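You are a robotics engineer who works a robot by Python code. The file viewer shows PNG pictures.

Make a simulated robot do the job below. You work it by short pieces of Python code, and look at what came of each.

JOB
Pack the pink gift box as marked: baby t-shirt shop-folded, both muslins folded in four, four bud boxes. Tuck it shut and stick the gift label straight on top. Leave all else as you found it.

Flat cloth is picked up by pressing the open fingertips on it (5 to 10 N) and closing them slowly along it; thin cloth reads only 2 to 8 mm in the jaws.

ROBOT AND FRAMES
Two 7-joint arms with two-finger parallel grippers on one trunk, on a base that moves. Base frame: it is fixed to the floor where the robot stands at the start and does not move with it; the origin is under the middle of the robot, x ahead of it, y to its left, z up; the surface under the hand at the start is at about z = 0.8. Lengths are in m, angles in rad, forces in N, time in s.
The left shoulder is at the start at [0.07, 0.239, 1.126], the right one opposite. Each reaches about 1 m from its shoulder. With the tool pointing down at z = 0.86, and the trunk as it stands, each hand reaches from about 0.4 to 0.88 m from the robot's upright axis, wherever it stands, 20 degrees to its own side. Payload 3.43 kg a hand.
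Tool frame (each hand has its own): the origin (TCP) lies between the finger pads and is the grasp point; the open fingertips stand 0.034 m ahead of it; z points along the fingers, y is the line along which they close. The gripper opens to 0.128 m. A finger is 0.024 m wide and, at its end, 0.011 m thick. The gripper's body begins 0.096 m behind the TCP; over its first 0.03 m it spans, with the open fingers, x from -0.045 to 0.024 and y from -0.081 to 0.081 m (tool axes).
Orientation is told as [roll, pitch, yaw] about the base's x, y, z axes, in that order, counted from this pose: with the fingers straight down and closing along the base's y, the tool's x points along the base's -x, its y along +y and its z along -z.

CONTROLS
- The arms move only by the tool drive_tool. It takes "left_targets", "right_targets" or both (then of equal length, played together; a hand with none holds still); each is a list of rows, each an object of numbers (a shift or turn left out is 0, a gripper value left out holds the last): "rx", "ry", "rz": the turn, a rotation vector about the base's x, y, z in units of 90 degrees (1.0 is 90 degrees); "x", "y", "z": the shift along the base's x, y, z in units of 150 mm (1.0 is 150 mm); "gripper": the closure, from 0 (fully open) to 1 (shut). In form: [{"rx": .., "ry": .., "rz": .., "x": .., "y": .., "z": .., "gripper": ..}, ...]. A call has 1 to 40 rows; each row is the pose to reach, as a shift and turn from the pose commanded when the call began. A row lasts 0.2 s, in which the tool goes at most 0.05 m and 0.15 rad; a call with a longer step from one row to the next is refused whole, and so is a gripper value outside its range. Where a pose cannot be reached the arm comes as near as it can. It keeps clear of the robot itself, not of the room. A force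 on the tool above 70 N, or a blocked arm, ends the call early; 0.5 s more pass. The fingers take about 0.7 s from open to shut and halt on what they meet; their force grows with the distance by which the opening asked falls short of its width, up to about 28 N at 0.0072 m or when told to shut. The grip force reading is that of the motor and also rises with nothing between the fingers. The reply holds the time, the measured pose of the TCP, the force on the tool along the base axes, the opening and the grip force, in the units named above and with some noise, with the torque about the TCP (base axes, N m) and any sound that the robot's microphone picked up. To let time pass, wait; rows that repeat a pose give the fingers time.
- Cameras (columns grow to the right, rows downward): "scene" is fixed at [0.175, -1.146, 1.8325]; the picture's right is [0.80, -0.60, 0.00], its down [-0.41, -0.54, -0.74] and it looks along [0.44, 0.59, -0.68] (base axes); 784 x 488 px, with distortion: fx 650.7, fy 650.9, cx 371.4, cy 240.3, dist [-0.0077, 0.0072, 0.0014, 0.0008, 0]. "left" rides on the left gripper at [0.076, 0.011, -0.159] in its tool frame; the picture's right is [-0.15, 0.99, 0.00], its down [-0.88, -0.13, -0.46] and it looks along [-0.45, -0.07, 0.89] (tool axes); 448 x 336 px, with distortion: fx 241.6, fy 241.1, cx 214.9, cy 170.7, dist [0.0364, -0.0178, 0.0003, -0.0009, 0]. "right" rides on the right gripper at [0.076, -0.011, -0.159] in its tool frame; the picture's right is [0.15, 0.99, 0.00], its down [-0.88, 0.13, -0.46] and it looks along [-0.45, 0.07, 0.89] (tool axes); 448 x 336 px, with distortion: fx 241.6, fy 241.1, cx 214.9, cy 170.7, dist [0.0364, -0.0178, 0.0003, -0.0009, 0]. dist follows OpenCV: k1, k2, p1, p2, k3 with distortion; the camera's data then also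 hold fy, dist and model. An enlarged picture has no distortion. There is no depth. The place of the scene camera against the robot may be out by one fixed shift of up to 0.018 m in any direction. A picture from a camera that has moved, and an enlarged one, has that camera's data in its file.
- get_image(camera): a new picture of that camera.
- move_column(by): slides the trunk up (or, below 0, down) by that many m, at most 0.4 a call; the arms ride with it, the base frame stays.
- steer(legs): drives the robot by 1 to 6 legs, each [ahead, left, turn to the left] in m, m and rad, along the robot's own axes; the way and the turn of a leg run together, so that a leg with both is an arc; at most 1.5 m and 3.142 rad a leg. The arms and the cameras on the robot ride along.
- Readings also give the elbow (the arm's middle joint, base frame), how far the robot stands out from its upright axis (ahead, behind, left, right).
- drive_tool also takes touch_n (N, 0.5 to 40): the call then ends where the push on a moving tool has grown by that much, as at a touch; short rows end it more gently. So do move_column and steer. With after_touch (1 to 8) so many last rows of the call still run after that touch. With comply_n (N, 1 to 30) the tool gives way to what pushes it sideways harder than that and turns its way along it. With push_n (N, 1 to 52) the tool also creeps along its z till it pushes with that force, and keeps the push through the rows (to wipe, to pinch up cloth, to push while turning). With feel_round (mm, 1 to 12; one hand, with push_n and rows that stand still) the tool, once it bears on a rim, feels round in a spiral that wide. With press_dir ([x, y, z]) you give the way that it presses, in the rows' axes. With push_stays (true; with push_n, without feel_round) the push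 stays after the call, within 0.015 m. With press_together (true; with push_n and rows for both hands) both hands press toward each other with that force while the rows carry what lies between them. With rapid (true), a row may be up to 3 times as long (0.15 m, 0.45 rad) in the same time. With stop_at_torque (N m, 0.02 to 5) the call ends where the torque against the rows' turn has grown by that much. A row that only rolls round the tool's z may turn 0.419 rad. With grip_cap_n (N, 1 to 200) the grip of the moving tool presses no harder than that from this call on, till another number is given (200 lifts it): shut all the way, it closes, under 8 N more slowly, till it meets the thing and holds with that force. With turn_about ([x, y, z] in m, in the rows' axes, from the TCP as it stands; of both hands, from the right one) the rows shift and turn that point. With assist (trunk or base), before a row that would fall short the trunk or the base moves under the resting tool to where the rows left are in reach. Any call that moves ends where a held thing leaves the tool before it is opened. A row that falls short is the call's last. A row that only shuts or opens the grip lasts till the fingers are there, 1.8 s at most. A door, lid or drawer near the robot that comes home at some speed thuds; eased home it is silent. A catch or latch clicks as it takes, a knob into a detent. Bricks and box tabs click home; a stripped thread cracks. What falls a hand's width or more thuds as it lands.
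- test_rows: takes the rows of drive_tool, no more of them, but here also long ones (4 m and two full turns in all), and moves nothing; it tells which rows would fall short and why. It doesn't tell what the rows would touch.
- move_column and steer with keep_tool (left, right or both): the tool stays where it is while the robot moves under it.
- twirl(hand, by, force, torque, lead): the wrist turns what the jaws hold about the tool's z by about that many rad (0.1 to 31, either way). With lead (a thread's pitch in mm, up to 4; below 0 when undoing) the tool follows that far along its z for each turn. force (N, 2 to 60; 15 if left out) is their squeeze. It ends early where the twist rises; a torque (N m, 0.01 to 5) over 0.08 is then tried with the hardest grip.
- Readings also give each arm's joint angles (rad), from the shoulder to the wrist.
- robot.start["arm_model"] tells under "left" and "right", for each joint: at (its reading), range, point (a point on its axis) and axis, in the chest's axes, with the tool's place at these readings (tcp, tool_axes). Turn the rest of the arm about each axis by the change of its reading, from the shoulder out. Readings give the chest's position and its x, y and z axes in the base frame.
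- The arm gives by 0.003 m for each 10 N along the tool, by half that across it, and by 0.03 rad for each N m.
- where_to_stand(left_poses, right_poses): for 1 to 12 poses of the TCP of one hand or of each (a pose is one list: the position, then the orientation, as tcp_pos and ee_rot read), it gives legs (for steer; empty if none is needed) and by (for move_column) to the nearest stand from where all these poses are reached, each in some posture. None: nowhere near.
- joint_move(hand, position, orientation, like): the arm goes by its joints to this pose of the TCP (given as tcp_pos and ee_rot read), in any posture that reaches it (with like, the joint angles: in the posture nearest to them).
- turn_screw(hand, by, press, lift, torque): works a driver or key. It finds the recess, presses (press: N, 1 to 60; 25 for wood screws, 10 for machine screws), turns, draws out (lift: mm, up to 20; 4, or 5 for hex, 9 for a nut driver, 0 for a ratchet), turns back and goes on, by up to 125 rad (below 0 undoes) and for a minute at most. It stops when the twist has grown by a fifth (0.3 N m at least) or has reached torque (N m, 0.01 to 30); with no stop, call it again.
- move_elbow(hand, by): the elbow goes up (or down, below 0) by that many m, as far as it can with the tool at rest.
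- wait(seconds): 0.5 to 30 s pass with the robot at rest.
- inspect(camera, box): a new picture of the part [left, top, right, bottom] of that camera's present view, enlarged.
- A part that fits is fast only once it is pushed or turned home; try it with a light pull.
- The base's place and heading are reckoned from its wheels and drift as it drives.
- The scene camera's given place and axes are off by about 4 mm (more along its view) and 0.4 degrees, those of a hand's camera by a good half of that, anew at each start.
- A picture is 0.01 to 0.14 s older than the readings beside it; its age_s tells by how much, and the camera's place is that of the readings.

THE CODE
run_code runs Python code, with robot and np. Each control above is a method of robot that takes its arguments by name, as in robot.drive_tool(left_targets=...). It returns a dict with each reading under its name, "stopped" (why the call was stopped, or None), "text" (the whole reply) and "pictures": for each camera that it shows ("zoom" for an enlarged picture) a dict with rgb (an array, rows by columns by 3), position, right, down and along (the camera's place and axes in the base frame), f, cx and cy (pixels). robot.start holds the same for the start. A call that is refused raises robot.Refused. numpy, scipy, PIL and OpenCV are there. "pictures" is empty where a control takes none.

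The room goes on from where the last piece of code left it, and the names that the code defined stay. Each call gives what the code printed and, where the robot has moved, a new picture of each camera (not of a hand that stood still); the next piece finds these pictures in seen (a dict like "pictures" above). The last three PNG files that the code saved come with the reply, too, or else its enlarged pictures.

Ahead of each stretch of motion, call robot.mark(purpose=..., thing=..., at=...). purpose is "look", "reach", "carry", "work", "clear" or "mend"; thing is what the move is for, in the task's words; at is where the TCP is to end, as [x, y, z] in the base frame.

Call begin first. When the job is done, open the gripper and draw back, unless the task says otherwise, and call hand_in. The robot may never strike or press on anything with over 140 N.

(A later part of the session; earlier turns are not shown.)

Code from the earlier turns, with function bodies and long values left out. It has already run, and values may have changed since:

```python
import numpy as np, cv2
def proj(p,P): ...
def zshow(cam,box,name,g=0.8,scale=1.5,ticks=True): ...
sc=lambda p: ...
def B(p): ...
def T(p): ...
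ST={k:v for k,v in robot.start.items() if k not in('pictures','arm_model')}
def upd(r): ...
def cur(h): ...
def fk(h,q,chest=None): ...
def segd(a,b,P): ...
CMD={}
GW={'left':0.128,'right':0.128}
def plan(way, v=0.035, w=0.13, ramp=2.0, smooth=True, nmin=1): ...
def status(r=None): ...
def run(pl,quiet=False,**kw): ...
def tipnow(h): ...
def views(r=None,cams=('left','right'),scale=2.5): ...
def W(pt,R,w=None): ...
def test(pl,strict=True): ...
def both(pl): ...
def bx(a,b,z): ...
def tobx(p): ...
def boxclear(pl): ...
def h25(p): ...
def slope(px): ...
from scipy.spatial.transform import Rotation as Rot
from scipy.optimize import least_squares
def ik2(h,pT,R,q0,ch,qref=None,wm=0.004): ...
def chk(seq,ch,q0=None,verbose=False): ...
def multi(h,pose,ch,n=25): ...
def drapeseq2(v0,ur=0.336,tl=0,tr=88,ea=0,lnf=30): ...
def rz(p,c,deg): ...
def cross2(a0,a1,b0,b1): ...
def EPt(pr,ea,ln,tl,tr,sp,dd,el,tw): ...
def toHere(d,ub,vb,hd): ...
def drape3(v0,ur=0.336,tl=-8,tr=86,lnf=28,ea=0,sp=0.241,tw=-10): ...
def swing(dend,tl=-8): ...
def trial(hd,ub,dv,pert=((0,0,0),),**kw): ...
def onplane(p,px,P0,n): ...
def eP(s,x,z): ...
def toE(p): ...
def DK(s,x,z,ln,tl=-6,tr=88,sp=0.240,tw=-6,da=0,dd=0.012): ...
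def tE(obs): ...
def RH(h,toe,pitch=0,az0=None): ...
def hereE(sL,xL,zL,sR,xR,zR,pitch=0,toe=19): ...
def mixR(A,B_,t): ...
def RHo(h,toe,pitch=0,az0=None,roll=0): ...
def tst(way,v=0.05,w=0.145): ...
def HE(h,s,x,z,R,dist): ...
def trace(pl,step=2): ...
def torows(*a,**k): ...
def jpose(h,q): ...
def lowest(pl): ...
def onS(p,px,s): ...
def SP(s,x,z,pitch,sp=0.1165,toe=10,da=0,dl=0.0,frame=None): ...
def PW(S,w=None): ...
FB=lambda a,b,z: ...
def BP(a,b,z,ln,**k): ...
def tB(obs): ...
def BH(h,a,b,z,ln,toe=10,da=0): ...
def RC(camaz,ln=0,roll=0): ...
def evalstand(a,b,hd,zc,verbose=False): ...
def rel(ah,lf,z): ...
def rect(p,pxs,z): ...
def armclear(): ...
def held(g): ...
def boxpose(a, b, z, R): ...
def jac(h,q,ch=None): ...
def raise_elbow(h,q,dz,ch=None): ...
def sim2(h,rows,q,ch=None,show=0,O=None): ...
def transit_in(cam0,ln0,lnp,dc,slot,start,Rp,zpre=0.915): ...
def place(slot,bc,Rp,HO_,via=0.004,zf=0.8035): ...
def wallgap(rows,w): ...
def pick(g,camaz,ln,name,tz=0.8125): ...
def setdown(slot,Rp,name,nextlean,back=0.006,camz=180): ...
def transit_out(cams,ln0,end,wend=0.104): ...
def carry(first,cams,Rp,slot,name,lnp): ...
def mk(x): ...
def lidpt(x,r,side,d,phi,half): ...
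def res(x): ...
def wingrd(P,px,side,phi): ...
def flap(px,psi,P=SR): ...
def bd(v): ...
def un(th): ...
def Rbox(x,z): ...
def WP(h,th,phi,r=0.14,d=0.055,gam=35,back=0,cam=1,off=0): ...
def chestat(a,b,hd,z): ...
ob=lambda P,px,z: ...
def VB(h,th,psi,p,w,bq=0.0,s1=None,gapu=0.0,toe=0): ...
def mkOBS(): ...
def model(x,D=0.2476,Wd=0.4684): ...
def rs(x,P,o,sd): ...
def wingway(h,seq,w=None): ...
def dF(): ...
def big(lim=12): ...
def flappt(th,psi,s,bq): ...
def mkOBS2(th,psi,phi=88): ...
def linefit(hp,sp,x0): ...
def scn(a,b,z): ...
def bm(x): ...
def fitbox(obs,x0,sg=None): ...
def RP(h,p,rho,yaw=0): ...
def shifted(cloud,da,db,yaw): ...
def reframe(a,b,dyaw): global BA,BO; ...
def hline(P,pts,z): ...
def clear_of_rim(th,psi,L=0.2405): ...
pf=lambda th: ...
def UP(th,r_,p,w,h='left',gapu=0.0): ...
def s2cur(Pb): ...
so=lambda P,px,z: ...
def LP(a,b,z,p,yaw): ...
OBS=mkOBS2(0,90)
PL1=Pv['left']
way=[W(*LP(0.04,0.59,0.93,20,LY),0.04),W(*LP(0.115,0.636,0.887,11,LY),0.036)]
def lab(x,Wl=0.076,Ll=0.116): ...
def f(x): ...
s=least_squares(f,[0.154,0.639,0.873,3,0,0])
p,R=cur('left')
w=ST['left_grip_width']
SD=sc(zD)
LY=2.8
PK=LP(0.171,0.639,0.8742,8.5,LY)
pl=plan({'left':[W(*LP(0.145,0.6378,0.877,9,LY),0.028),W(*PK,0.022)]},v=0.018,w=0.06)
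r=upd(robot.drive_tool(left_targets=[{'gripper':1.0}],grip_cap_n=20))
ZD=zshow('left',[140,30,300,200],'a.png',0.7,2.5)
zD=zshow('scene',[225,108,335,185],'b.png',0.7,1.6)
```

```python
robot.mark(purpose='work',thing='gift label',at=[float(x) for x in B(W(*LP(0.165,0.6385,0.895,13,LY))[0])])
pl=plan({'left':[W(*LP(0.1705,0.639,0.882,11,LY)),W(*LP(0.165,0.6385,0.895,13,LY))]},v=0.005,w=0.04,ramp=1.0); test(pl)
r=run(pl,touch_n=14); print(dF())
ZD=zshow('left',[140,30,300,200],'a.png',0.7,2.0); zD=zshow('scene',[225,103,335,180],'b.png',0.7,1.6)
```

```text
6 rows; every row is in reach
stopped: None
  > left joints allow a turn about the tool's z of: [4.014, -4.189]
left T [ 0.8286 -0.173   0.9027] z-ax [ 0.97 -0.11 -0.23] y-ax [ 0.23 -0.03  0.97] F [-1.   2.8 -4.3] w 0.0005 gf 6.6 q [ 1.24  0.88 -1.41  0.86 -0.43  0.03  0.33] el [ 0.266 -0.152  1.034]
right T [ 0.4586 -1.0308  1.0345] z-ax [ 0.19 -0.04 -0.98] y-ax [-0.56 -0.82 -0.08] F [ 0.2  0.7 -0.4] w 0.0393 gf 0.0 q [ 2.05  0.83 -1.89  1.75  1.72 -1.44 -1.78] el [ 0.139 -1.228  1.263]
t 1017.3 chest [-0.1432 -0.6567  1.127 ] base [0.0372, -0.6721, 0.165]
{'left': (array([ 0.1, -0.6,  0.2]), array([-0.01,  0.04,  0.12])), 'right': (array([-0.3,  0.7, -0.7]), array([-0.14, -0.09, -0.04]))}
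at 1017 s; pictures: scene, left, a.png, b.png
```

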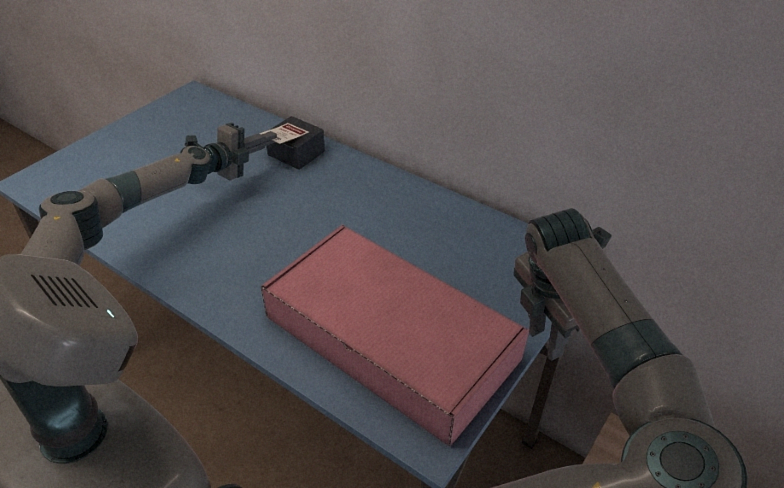

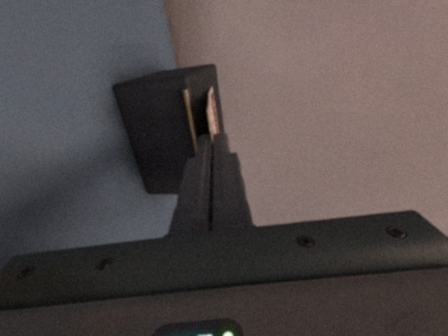

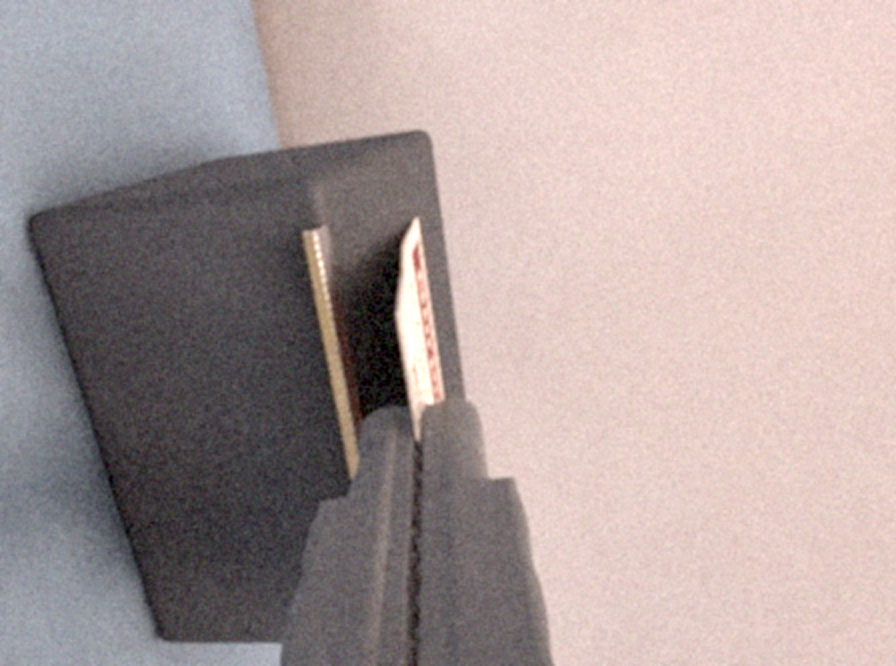

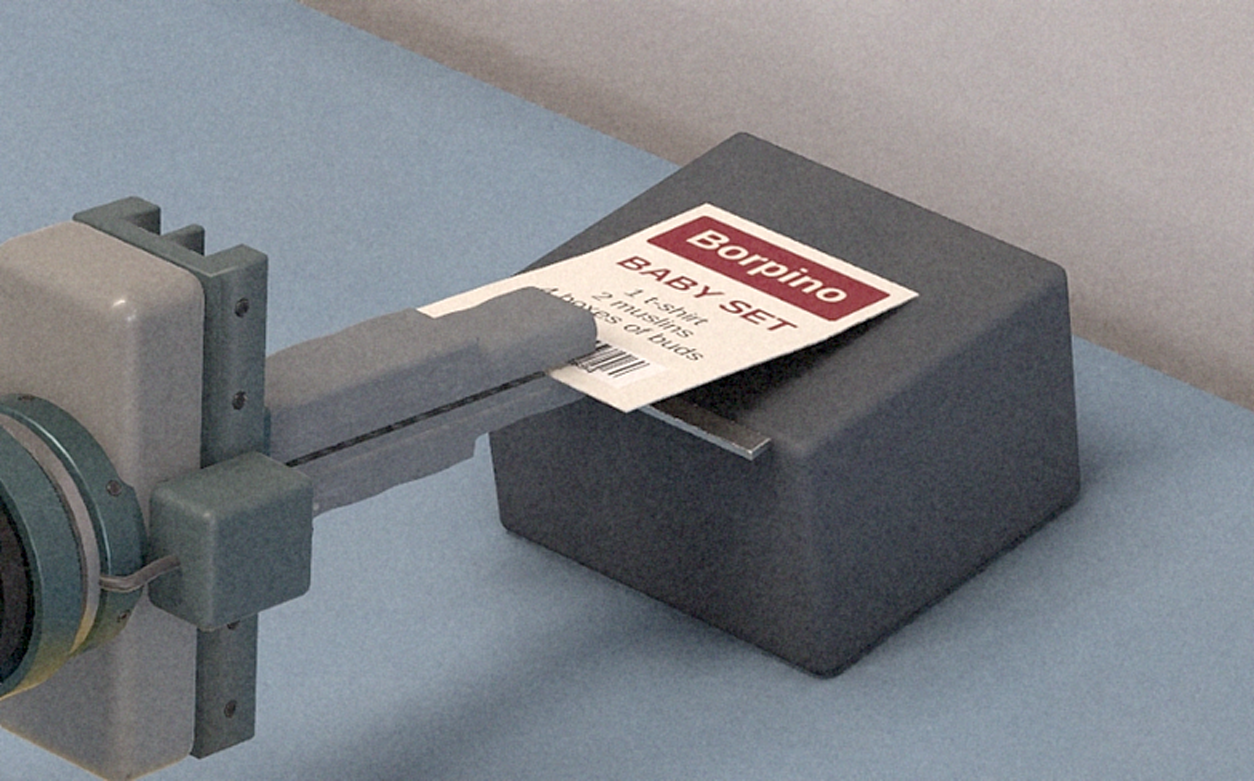

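```python
zA=zshow('scene',[240,200,560,450],'a.png',0.65,1.8); SA=sc(zA)
cs={k:so(SA,px,z) for k,px,z in [('FL',(217,303),0.8965),('BL',(505,88),0.8955),('BR',(1156,455),0.8995),('FR',(894,757),0.9005)]}
print(cs); cen=np.mean(list(cs.values()),0); print(cen)
for a_,b_ in [('FL','FR'),('BL','BR')]: d=cs[a_]-cs[b_]; print(np.degrees(np.arctan2(-d[0],d[1])))
for a_,b_ in [('BL','FL'),('BR','FR')]: d=cs[a_]-cs[b_]; print(np.degrees(np.arctan2(d[1],d[0])))
RRq=RP('right',84,180)
wayL=[W(*LP(0.12,0.63,0.935,12,LY)),W(*LP(-0.02,0.46,0.975,11,2)),W(*LP(-0.115,0.22,0.98,11,1)),W(*LP(-0.145,0.0315,0.945,11,0))]
tr=tipnow('right'); RR0=cur('right')[1]
wayR=[W(tr,RR0,0.039),W(bx(-0.075,-0.22,1.0),mixR(RR0,RRq,0.25),0.039),W(bx(-0.05,-0.1,1.0),mixR(RR0,RRq,0.7),0.034),W(bx(-0.035,0.0315,0.99),RRq,0.03)]
pl=plan({'left':wayL,'right':wayR},v=0.04,w=0.1); test(pl,strict=False); boxclear(pl); both(pl)
print(sim2('left',pl['left'],np.array(ST['left_joint angles']),show=3)[1])
pl2={'left':pl['left']+[(B(W(*LP(*a))[0]),LP(*a)[1],0.0) for a in [(-0.147,0.0315,0.91,13,0),(-0.19,0.0315,0.915,13,0)]]}; test(pl2,strict=False)
```

```text
{'FL': array([-0.234 ,  0.2682,  0.8965]), 'BL': array([0.0114, 0.2642, 0.8955]), 'BR': array([ 0.0019, -0.2036,  0.8995]), 'FR': array([-0.2402, -0.1989,  0.9005])}
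[-0.1152  0.0325  0.898 ]
-0.7604645111306738
-1.163392684944263
-0.9338338397286239
-1.112169934310467
21 rows; every row is in reach
left min clearance 0.031 at row 12 0.043
right min clearance 0.096 at row 20 0.096
left err 0.008 {'upper': 0.1, 'fore': 0.105, 'hand': 0.038} q [ 1.37  0.26 -1.81  2.3  -0.09 -1.99  0.18] el [ 0.3682 -0.3947  1.0344]
right err 0.0001 {'upper': 0.288, 'fore': 0.314, 'hand': 0.18} q [ 1.9   0.14 -1.8   1.16  1.85 -1.48 -2.11] el [ 0.2964 -0.9754  1.2578]
hand-hand 0.092 arm-hand 0.195
0 [ 1.25  0.9  -1.44  0.88 -0.42  0.01  0.34] el [-0.43  0.57  1.04] up 0.314 fore 0.302
3 [ 1.5   1.15 -1.8   1.43 -0.27 -0.29  0.35] el [-0.51  0.63  1.1 ] up 0.394 fore 0.292
6 [ 1.61  1.24 -1.91  1.86 -0.15 -0.61  0.23] el [-0.54  0.65  1.12] up 0.415 fore 0.217
9 [ 1.6   1.2  -1.92  2.17 -0.12 -0.96  0.19] el [-0.53  0.64  1.12] up 0.408 fore 0.155
12 [ 1.57  1.01 -1.91  2.39 -0.1  -1.35  0.19] el [-0.46  0.6   1.11] up 0.367 fore 0.138
15 [ 1.51  0.69 -1.86  2.45 -0.07 -1.73  0.21] el [-0.36  0.51  1.1 ] up 0.268 fore 0.155
18 [ 1.43  0.35 -1.84  2.36 -0.06 -1.97  0.22] el [-0.29  0.38  1.06] up 0.141 fore 0.127
20 [ 1.32  0.27 -1.76  2.3  -0.13 -1.99  0.12] el [-0.29  0.35  1.02] up 0.089 fore 0.096
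{'err': 0.0033, 'margin': 0.02, 'up': 0.089, 'fore': 0.096}
23 rows; every row is in reach
at 1017 s; pictures: scene, a.png
```

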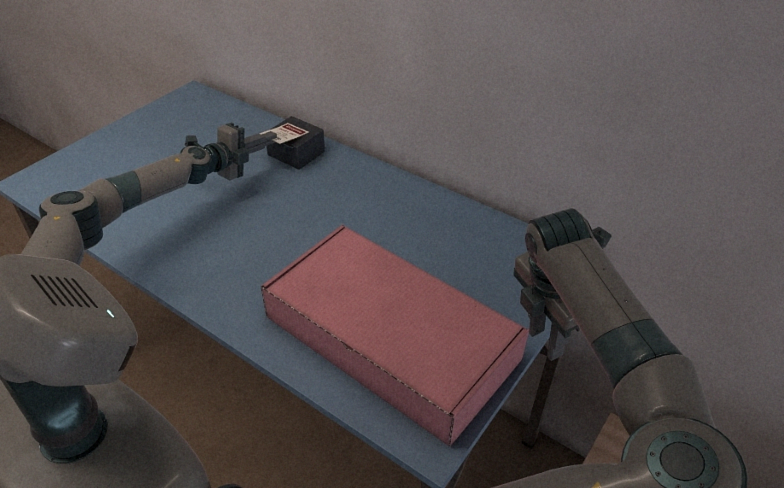

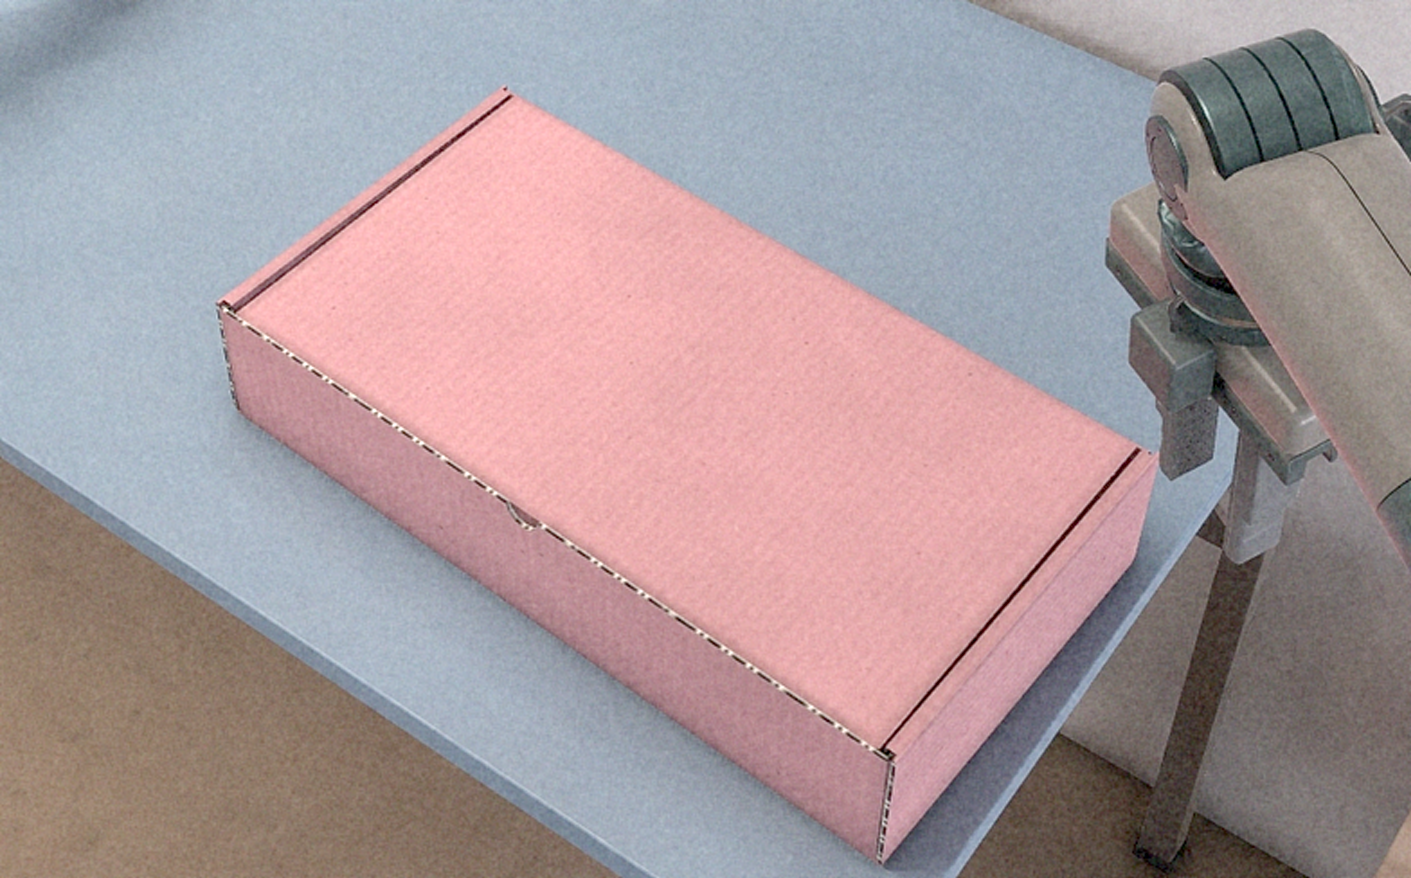

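```python
TAB=B(np.array([bx(a,b,z) for a in np.arange(-0.335,-0.2,0.01) for b in np.arange(-0.25,0.8,0.01) for z in (0.8,0.775)])); OB2=np.vstack([OBS,TAB])
cp=np.array(ST['chest position']); cR=np.array(ST['chest axes']).T
for dz in (0,0.1,0.15,0.2):
    ch=(cp+[0,0,dz],cR); p,R=LP(-0.147,0.0315,0.91,13,0); q=np.array([0.6,0.3,-1.2,2.1,-0.6,-1.4,-0.3])
    for _ in range(3): q,e,m=ik2('left',p,R,q,ch)
    out=[]
    for d in (-0.1,0,0.08,0.16,0.24,0.32):
        q2=raise_elbow('left',q,d,ch) if d else q; pts=fk('left',q2,ch)[2]
        out.append('el%s q6 %.2f c %.3f'%(np.round(tobx(T(pts[3])),2),q2[5],min(segd(pts[1],pts[3],OB2).min()-0.075,segd(pts[3],pts[5],OB2).min()-0.055)))
    print(dz,*out,sep='\n   ')
```

```text
0
   el[-0.59  0.17  0.72] q6 -1.29 c 0.105
   el[-0.52  0.24  0.73] q6 -1.48 c 0.087
   el[-0.41  0.33  0.81] q6 -1.75 c 0.005
   el[-0.35  0.36  0.89] q6 -1.88 c 0.021
   el[-0.31  0.35  0.98] q6 -1.96 c 0.067
   el[-0.3   0.35  1.  ] q6 -1.98 c 0.076
0.1
   el[-0.64  0.21  0.8 ] q6 -1.04 c 0.127
   el[-0.57  0.29  0.82] q6 -1.27 c 0.121
   el[-0.44  0.36  0.9 ] q6 -1.60 c 0.071
   el[-0.37  0.37  0.98] q6 -1.78 c 0.106
   el[-0.31  0.34  1.06] q6 -1.89 c 0.120
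   el[-0.28  0.29  1.14] q6 -1.94 c 0.131
0.15
   el[-0.66  0.22  0.85] q6 -0.93 c 0.131
   el[-0.59  0.3   0.87] q6 -1.19 c 0.130
   el[-0.45  0.37  0.95] q6 -1.55 c 0.110
   el[-0.37  0.36  1.03] q6 -1.74 c 0.131
   el[-0.31  0.32  1.11] q6 -1.87 c 0.132
   el[-0.28  0.25  1.19] q6 -1.91 c 0.132
0.2
   el[-0.67  0.23  0.9 ] q6 -0.84 c 0.131
   el[-0.59  0.31  0.91] q6 -1.12 c 0.132
   el[-0.45  0.37  1.  ] q6 -1.51 c 0.132
   el[-0.36  0.35  1.08] q6 -1.72 c 0.132
   el[-0.3   0.29  1.16] q6 -1.85 c 0.132
   el[-0.28  0.22  1.22] q6 -1.88 c 0.132
at 1017 s; pictures: none, as the robot has not moved
```

```python
robot.mark(purpose='carry',thing='gift label',at=[float(x) for x in B(W(*LP(-0.152,0.0325,0.945,11,-1))[0])])
r=upd(robot.move_column(by=0.11)); CMD.clear(); print(r['stopped'],tobx(tipnow('left')),tobx(tipnow('right')),ST['left_grip_width'])
wayL=[W(*LP(0.06,0.56,1.0,12,LY)),W(*LP(-0.06,0.38,0.995,11,1)),W(*LP(-0.135,0.18,0.98,11,0)),W(*LP(-0.152,0.0325,0.945,11,-1))]
tr=tipnow('right'); RR0=cur('right')[1]; RRq=RP('right',84,180,-1)
wayR=[W(bx(-0.085,-0.24,1.095),mixR(RR0,RRq,0.1),0.039),W(bx(-0.07,-0.17,1.06),mixR(RR0,RRq,0.4),0.039),W(bx(-0.05,-0.07,1.02),mixR(RR0,RRq,0.8),0.034),W(bx(-0.035,0.0325,0.99),RRq,0.03)]
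pl=plan({'left':wayL,'right':wayR},v=0.04,w=0.1); test(pl); boxclear(pl); both(pl)
r=run(pl); Pv=views(); zA=zshow('scene',[240,200,560,450],'a.png',0.65,1.8)
```

```text
None [0.1646 0.6387 1.0038] [-0.089  -0.2689  1.1103] 0.0005
20 rows; every row is in reach
left min clearance 0.043 at row 11 0.043
right min clearance 0.096 at row 19 0.096
left err 0.0001 {'upper': 0.126, 'fore': 0.127, 'hand': 0.041} q [ 0.98  0.33 -1.72  2.17 -0.47 -1.81 -0.  ] el [ 0.3023 -0.3579  1.0008]
right err 0.0001 {'upper': 0.345, 'fore': 0.316, 'hand': 0.18} q [ 1.76  0.15 -1.86  1.23  1.74 -1.35 -2.03] el [ 0.3106 -0.9821  1.3097]
hand-hand 0.100 arm-hand 0.220
stopped: None
  > left joints allow a turn about the tool's z of: [4.014, -4.014]
  > right joints allow a turn about the tool's z of: [5.236, -0.873]
left T [ 0.4189 -0.7193  0.9533] z-ax [ 0.97 -0.17 -0.19] y-ax [ 0.19 -0.03  0.98] F [-0.2  3.3 -4. ] w 0.0005 gf 6.1 q [ 0.99  0.33 -1.73  2.18 -0.46 -1.83 -0.  ] el [ 0.304 -0.361  1.004]
right T [ 0.5632 -0.7427  1.024 ] z-ax [ 0.1  -0.02 -0.99] y-ax [-0.18 -0.98  0.  ] F [0.3 0.  0.2] w 0.0304 gf 0.1 q [ 1.76  0.15 -1.85  1.24  1.74 -1.36 -2.02] el [ 0.308 -0.985  1.31 ]
t 1024.4 chest [-0.1425 -0.6571  1.2372] base [0.0372, -0.6721, 0.165]
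at 1024 s; pictures: scene, right, left, left.png, right.png, a.png
```

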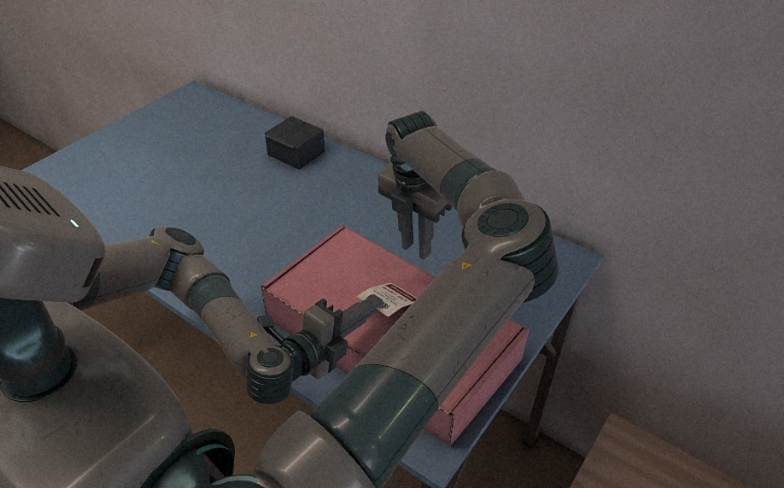

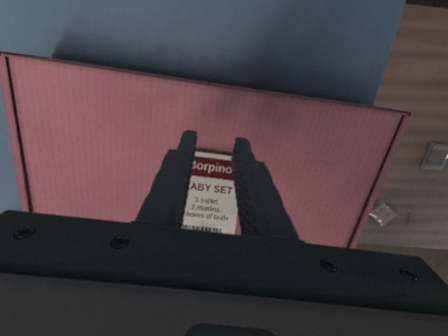

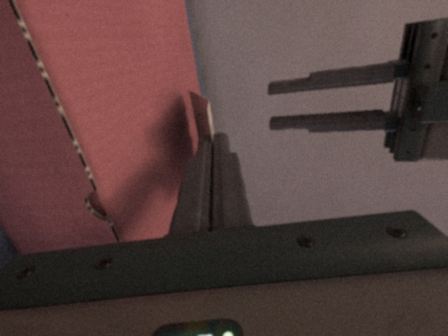

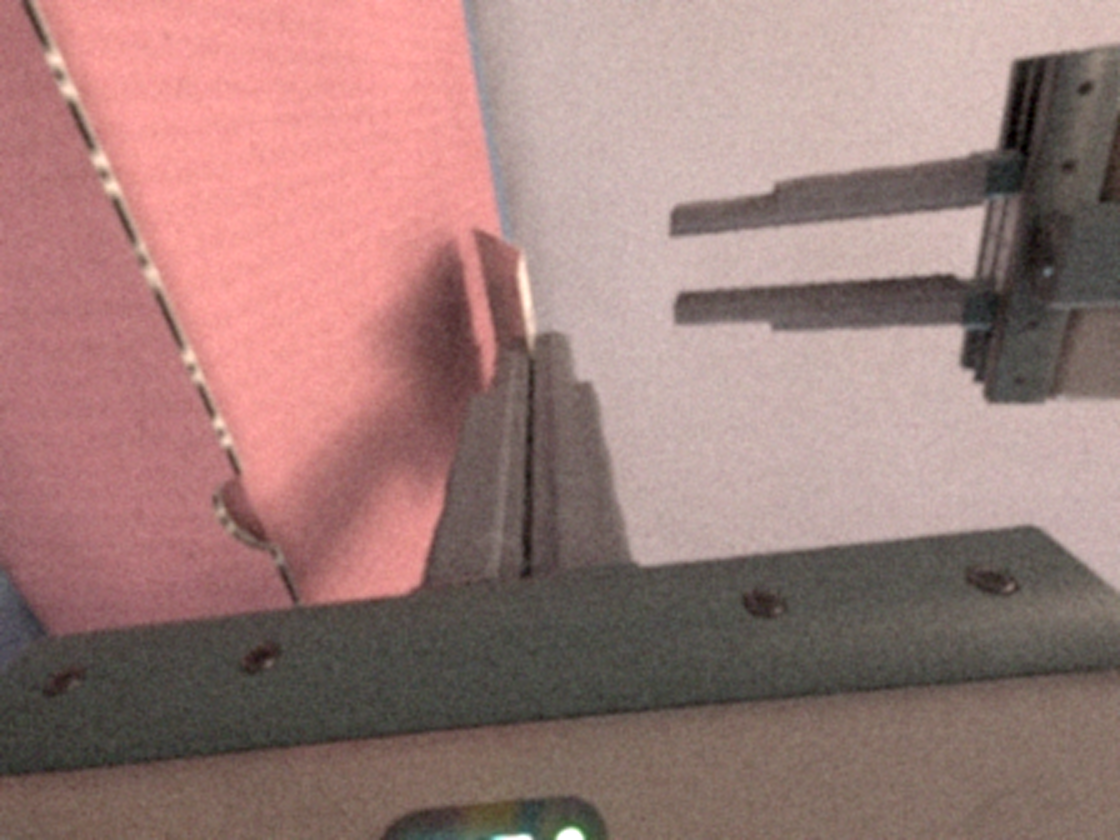

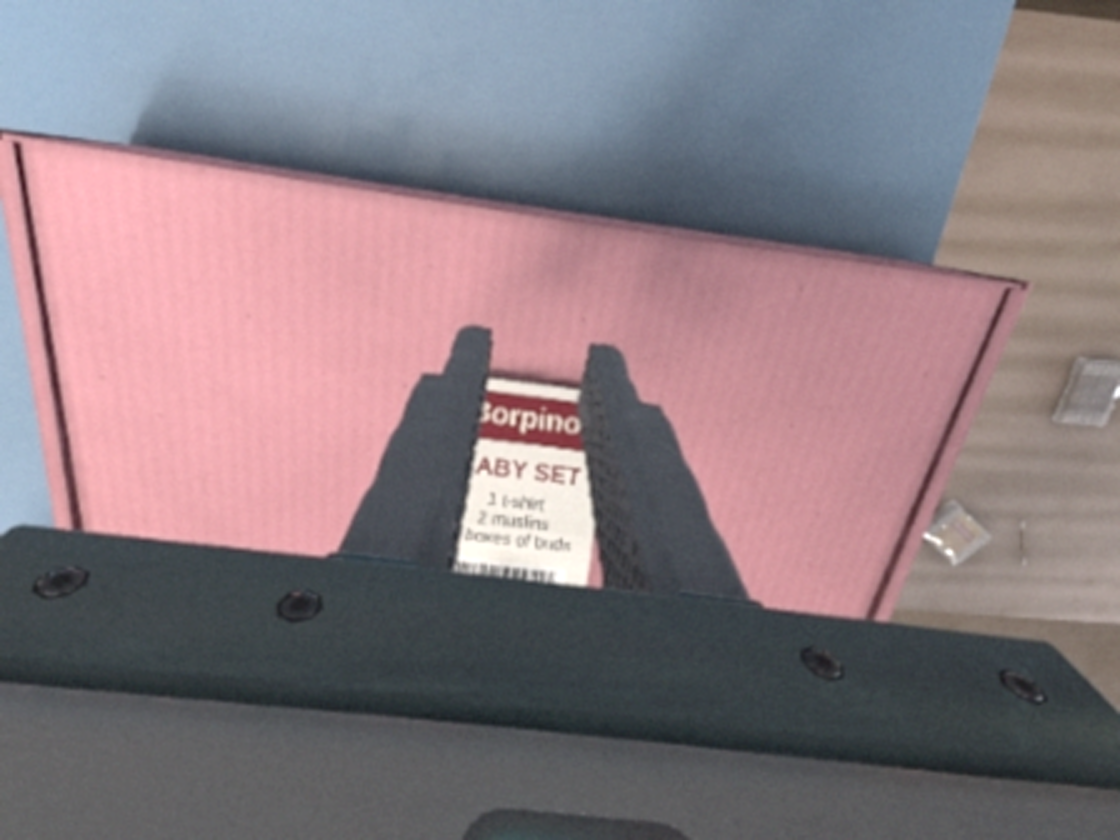

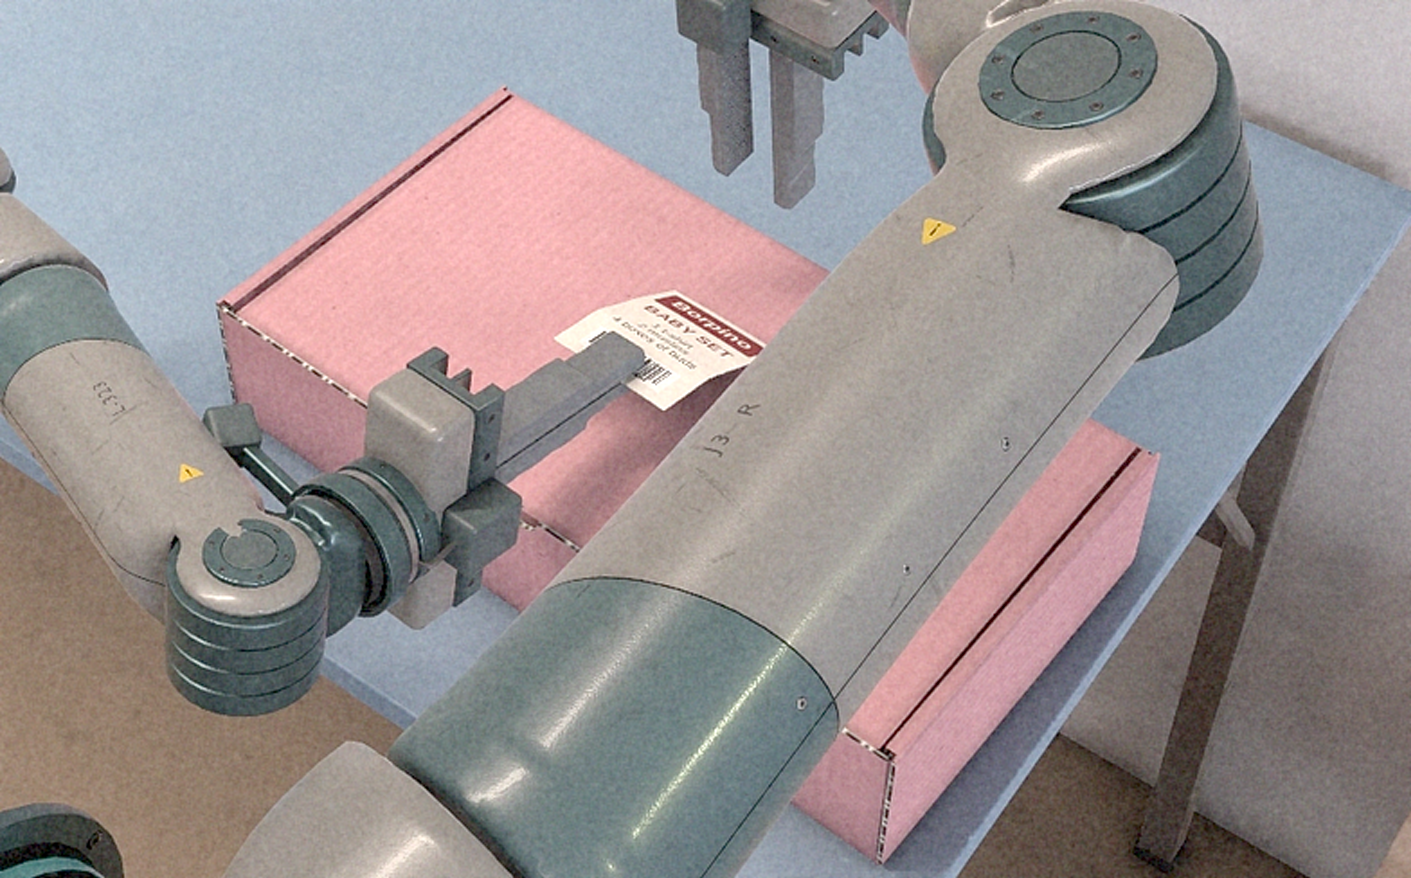

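```python
PRv=Pv['right']; PLv=Pv['left']
ZR=zshow('right',[165,135,265,240],'a.png',0.8,2.5); zB=zshow('scene',[345,268,425,328],'b.png',0.7,1.5); ZL=zshow('left',[160,70,240,160],'c.png',0.7,2.0)
e=[ob(PRv,h25(p),0.894) for p in [(17,143),(77,528),(1008,291),(872,617),(200,160),(800,255)]]; print(e)
for i,j in [(0,1),(2,3)]: d=e[i]-e[j]; print(np.degrees(np.arctan2(d[1],d[0])))
d=e[0]-e[2]; print(np.degrees(np.arctan2(-d[0],d[1])),(e[0]+e[2])/2)
```

```text
[array([0.01 , 0.262, 0.894]), array([-0.1834,  0.2643,  0.894 ]), array([ 0.0042, -0.1956,  0.894 ]), array([-0.1916, -0.1939,  0.894 ]), array([0.0136, 0.1855, 0.894 ]), array([ 0.0084, -0.0907,  0.894 ])]
-0.6813551232053214
-0.49744830328171513
-0.7261751032838303 [0.0071 0.0332 0.894 ]
at 1024 s; pictures: a.png, b.png, c.png
```

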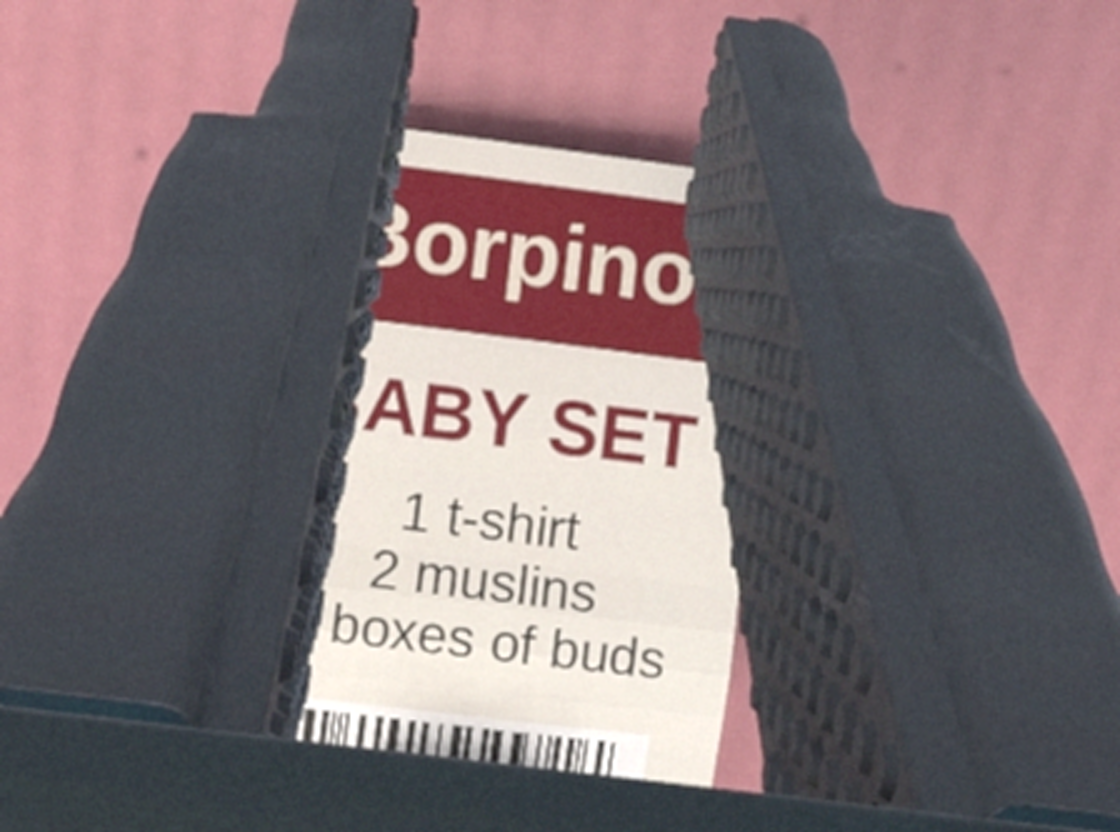

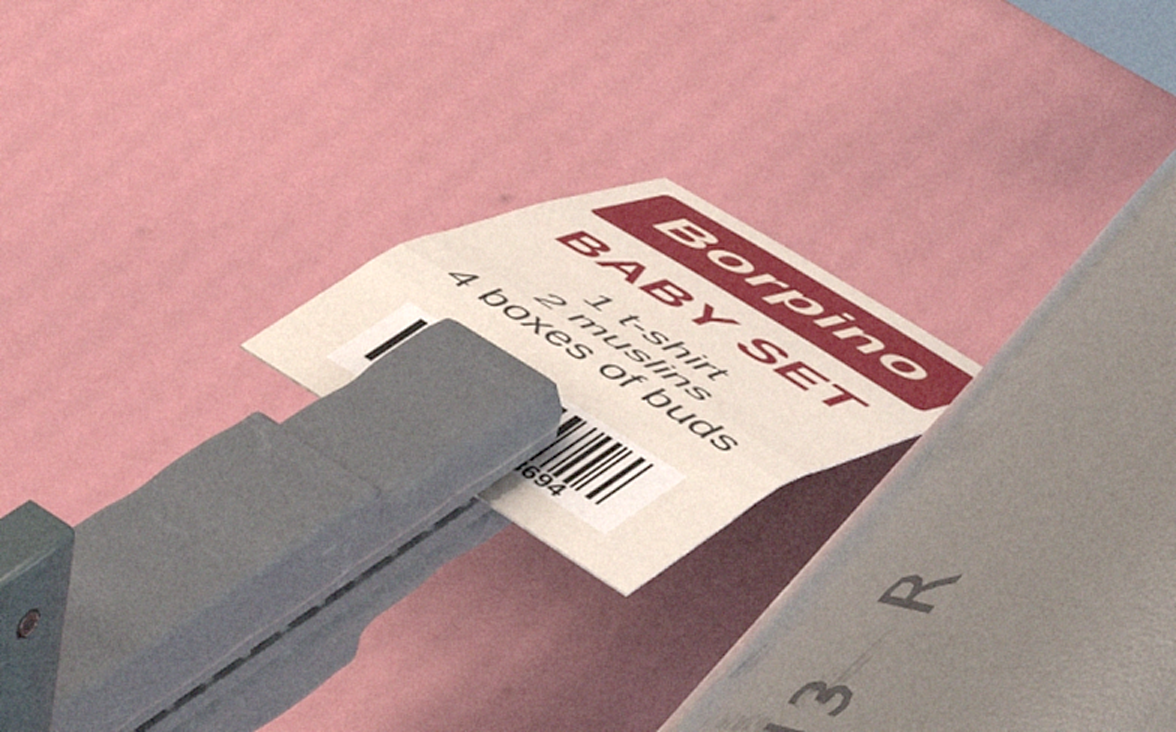

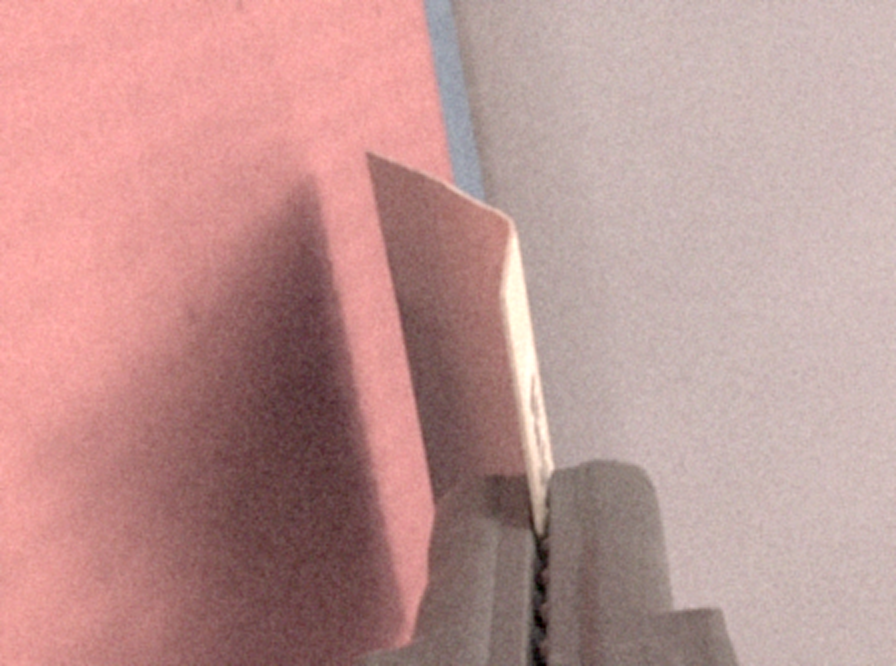

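```python
for z in (0.900,0.905,0.910):
    a_,b_=ob(ZR,(406,128),z),ob(ZR,(693,165),z); c_,d_=ob(ZR,(374,320),z+0.012),ob(ZR,(702,361),z+0.012)
    print(z,a_,b_,np.degrees(np.arctan2(-(a_-b_)[0],(a_-b_)[1])).round(2),np.degrees(np.arctan2(-(c_-d_)[0],(c_-d_)[1])).round(2),'left cam',ob(ZL,(367,152),z),'scene',so(sc(zB),(666,178),z+0.0045))
a_,b_=ob(ZR,(738,612),0.94),ob(ZR,(714,786),0.945); print(a_,b_,np.degrees(np.arctan2((a_-b_)[1],(a_-b_)[0])))
a_,b_=so(sc(zB),(241,346),0.953),so(sc(zB),(627,596),0.953); print(a_,b_,np.degrees(np.arctan2(-(a_-b_)[0],(a_-b_)[1])))
print(tobx(tipnow('left')))
```

```text
0.9 [-0.0686  0.0495  0.9   ] [-0.0691  0.0035  0.9   ] -0.62 -0.87 left cam [-0.0508  0.0653  0.9   ] scene [-0.0676  0.0663  0.9045]
0.905 [-0.067   0.0494  0.905 ] [-0.0675  0.0041  0.905 ] -0.63 -0.78 left cam [-0.0658  0.0677  0.905 ] scene [-0.0715  0.0634  0.9095]
0.91 [-0.0655  0.0492  0.91  ] [-0.066   0.0048  0.91  ] -0.65 -0.79 left cam [-0.0809  0.0702  0.91  ] scene [-0.0753  0.0605  0.9145]
[-0.126  -0.0089  0.94  ] [-0.154  -0.0092  0.945 ] 0.6138598631093279
[-0.1736  0.0666  0.953 ] [-0.1759 -0.0097  0.953 ] -1.7266107425619128
[-0.1519  0.0318  0.9467]
at 1024 s; pictures: none, as the robot has not moved
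```

```python
ZLID=0.8935; YB=-0.65; BC=0.0355; RV=RP('right',89,180,YB)
robot.mark(purpose='carry',thing='gift label',at=[float(x) for x in B(W(*LP(-0.1486,BC,ZLID+0.020,14,-0.95))[0])])
wayL=[W(*LP(-0.143,BC,0.939,11.5,-0.95)),W(*LP(-0.1435,BC,0.932,12,-0.95)),W(*LP(-0.1486,BC,ZLID+0.020,14,-0.95))]
wayR=[W(bx(-0.048,0.033,0.968),mixR(RRq,RV,0.4),0.03),W(bx(-0.06,0.033,0.948),mixR(RRq,RV,0.7),0.03),W(bx(-0.076,0.033,0.912),RV,0.03)]
pl=plan({'left':wayL,'right':wayR},v=0.011,w=0.05); test(pl); both(pl)
r=run(pl); print(tobx(tipnow('left')),tobx(tipnow('right')))
ZR=zshow('right',[130,70,310,240],'a.png',0.8,2.2); zB=zshow('scene',[335,268,435,343],'b.png',0.7,1.5); ZL=zshow('left',[140,60,260,180],'c.png',0.7,2.2)
```

```text
10 rows; every row is in reach
left err 0.0001 {'upper': 0.126, 'fore': 0.124, 'hand': 0.019} q [ 0.96  0.34 -1.73  2.13 -0.43 -1.77  0.04] el [ 0.2976 -0.3528  0.9949]
right err 0.0001 {'upper': 0.303, 'fore': 0.239, 'hand': 0.103} q [ 1.66  0.16 -1.88  1.3   1.72 -1.3  -1.98] el [ 0.3143 -0.9893  1.2641]
hand-hand 0.056 arm-hand 0.176
stopped: None
  > left joints allow a turn about the tool's z of: [4.014, -4.014]
  > right joints allow a turn about the tool's z of: [5.236, -0.873]
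left T [ 0.4233 -0.7166  0.9223] z-ax [ 0.96 -0.17 -0.24] y-ax [ 0.24 -0.04  0.97] F [-0.5  2.6 -3.6] w 0.0005 gf 6.0 q [ 0.95  0.34 -1.73  2.14 -0.45 -1.77  0.03] el [ 0.295 -0.353  0.993]
right T [ 0.5259 -0.7366  0.9466] z-ax [ 0.02  0.   -1.  ] y-ax [-0.17 -0.99 -0.  ] F [0.7 0.1 0.1] w 0.0304 gf 0.0 q [ 1.66  0.17 -1.88  1.32  1.72 -1.3  -1.97] el [ 0.312 -0.994  1.267]
t 1026.8 chest [-0.1426 -0.657   1.2376] base [0.0372, -0.6721, 0.165]
[-0.1483  0.0351  0.9141] [-0.0762  0.0327  0.9126]
at 1027 s; pictures: scene, right, left, a.png, b.png, c.png
```

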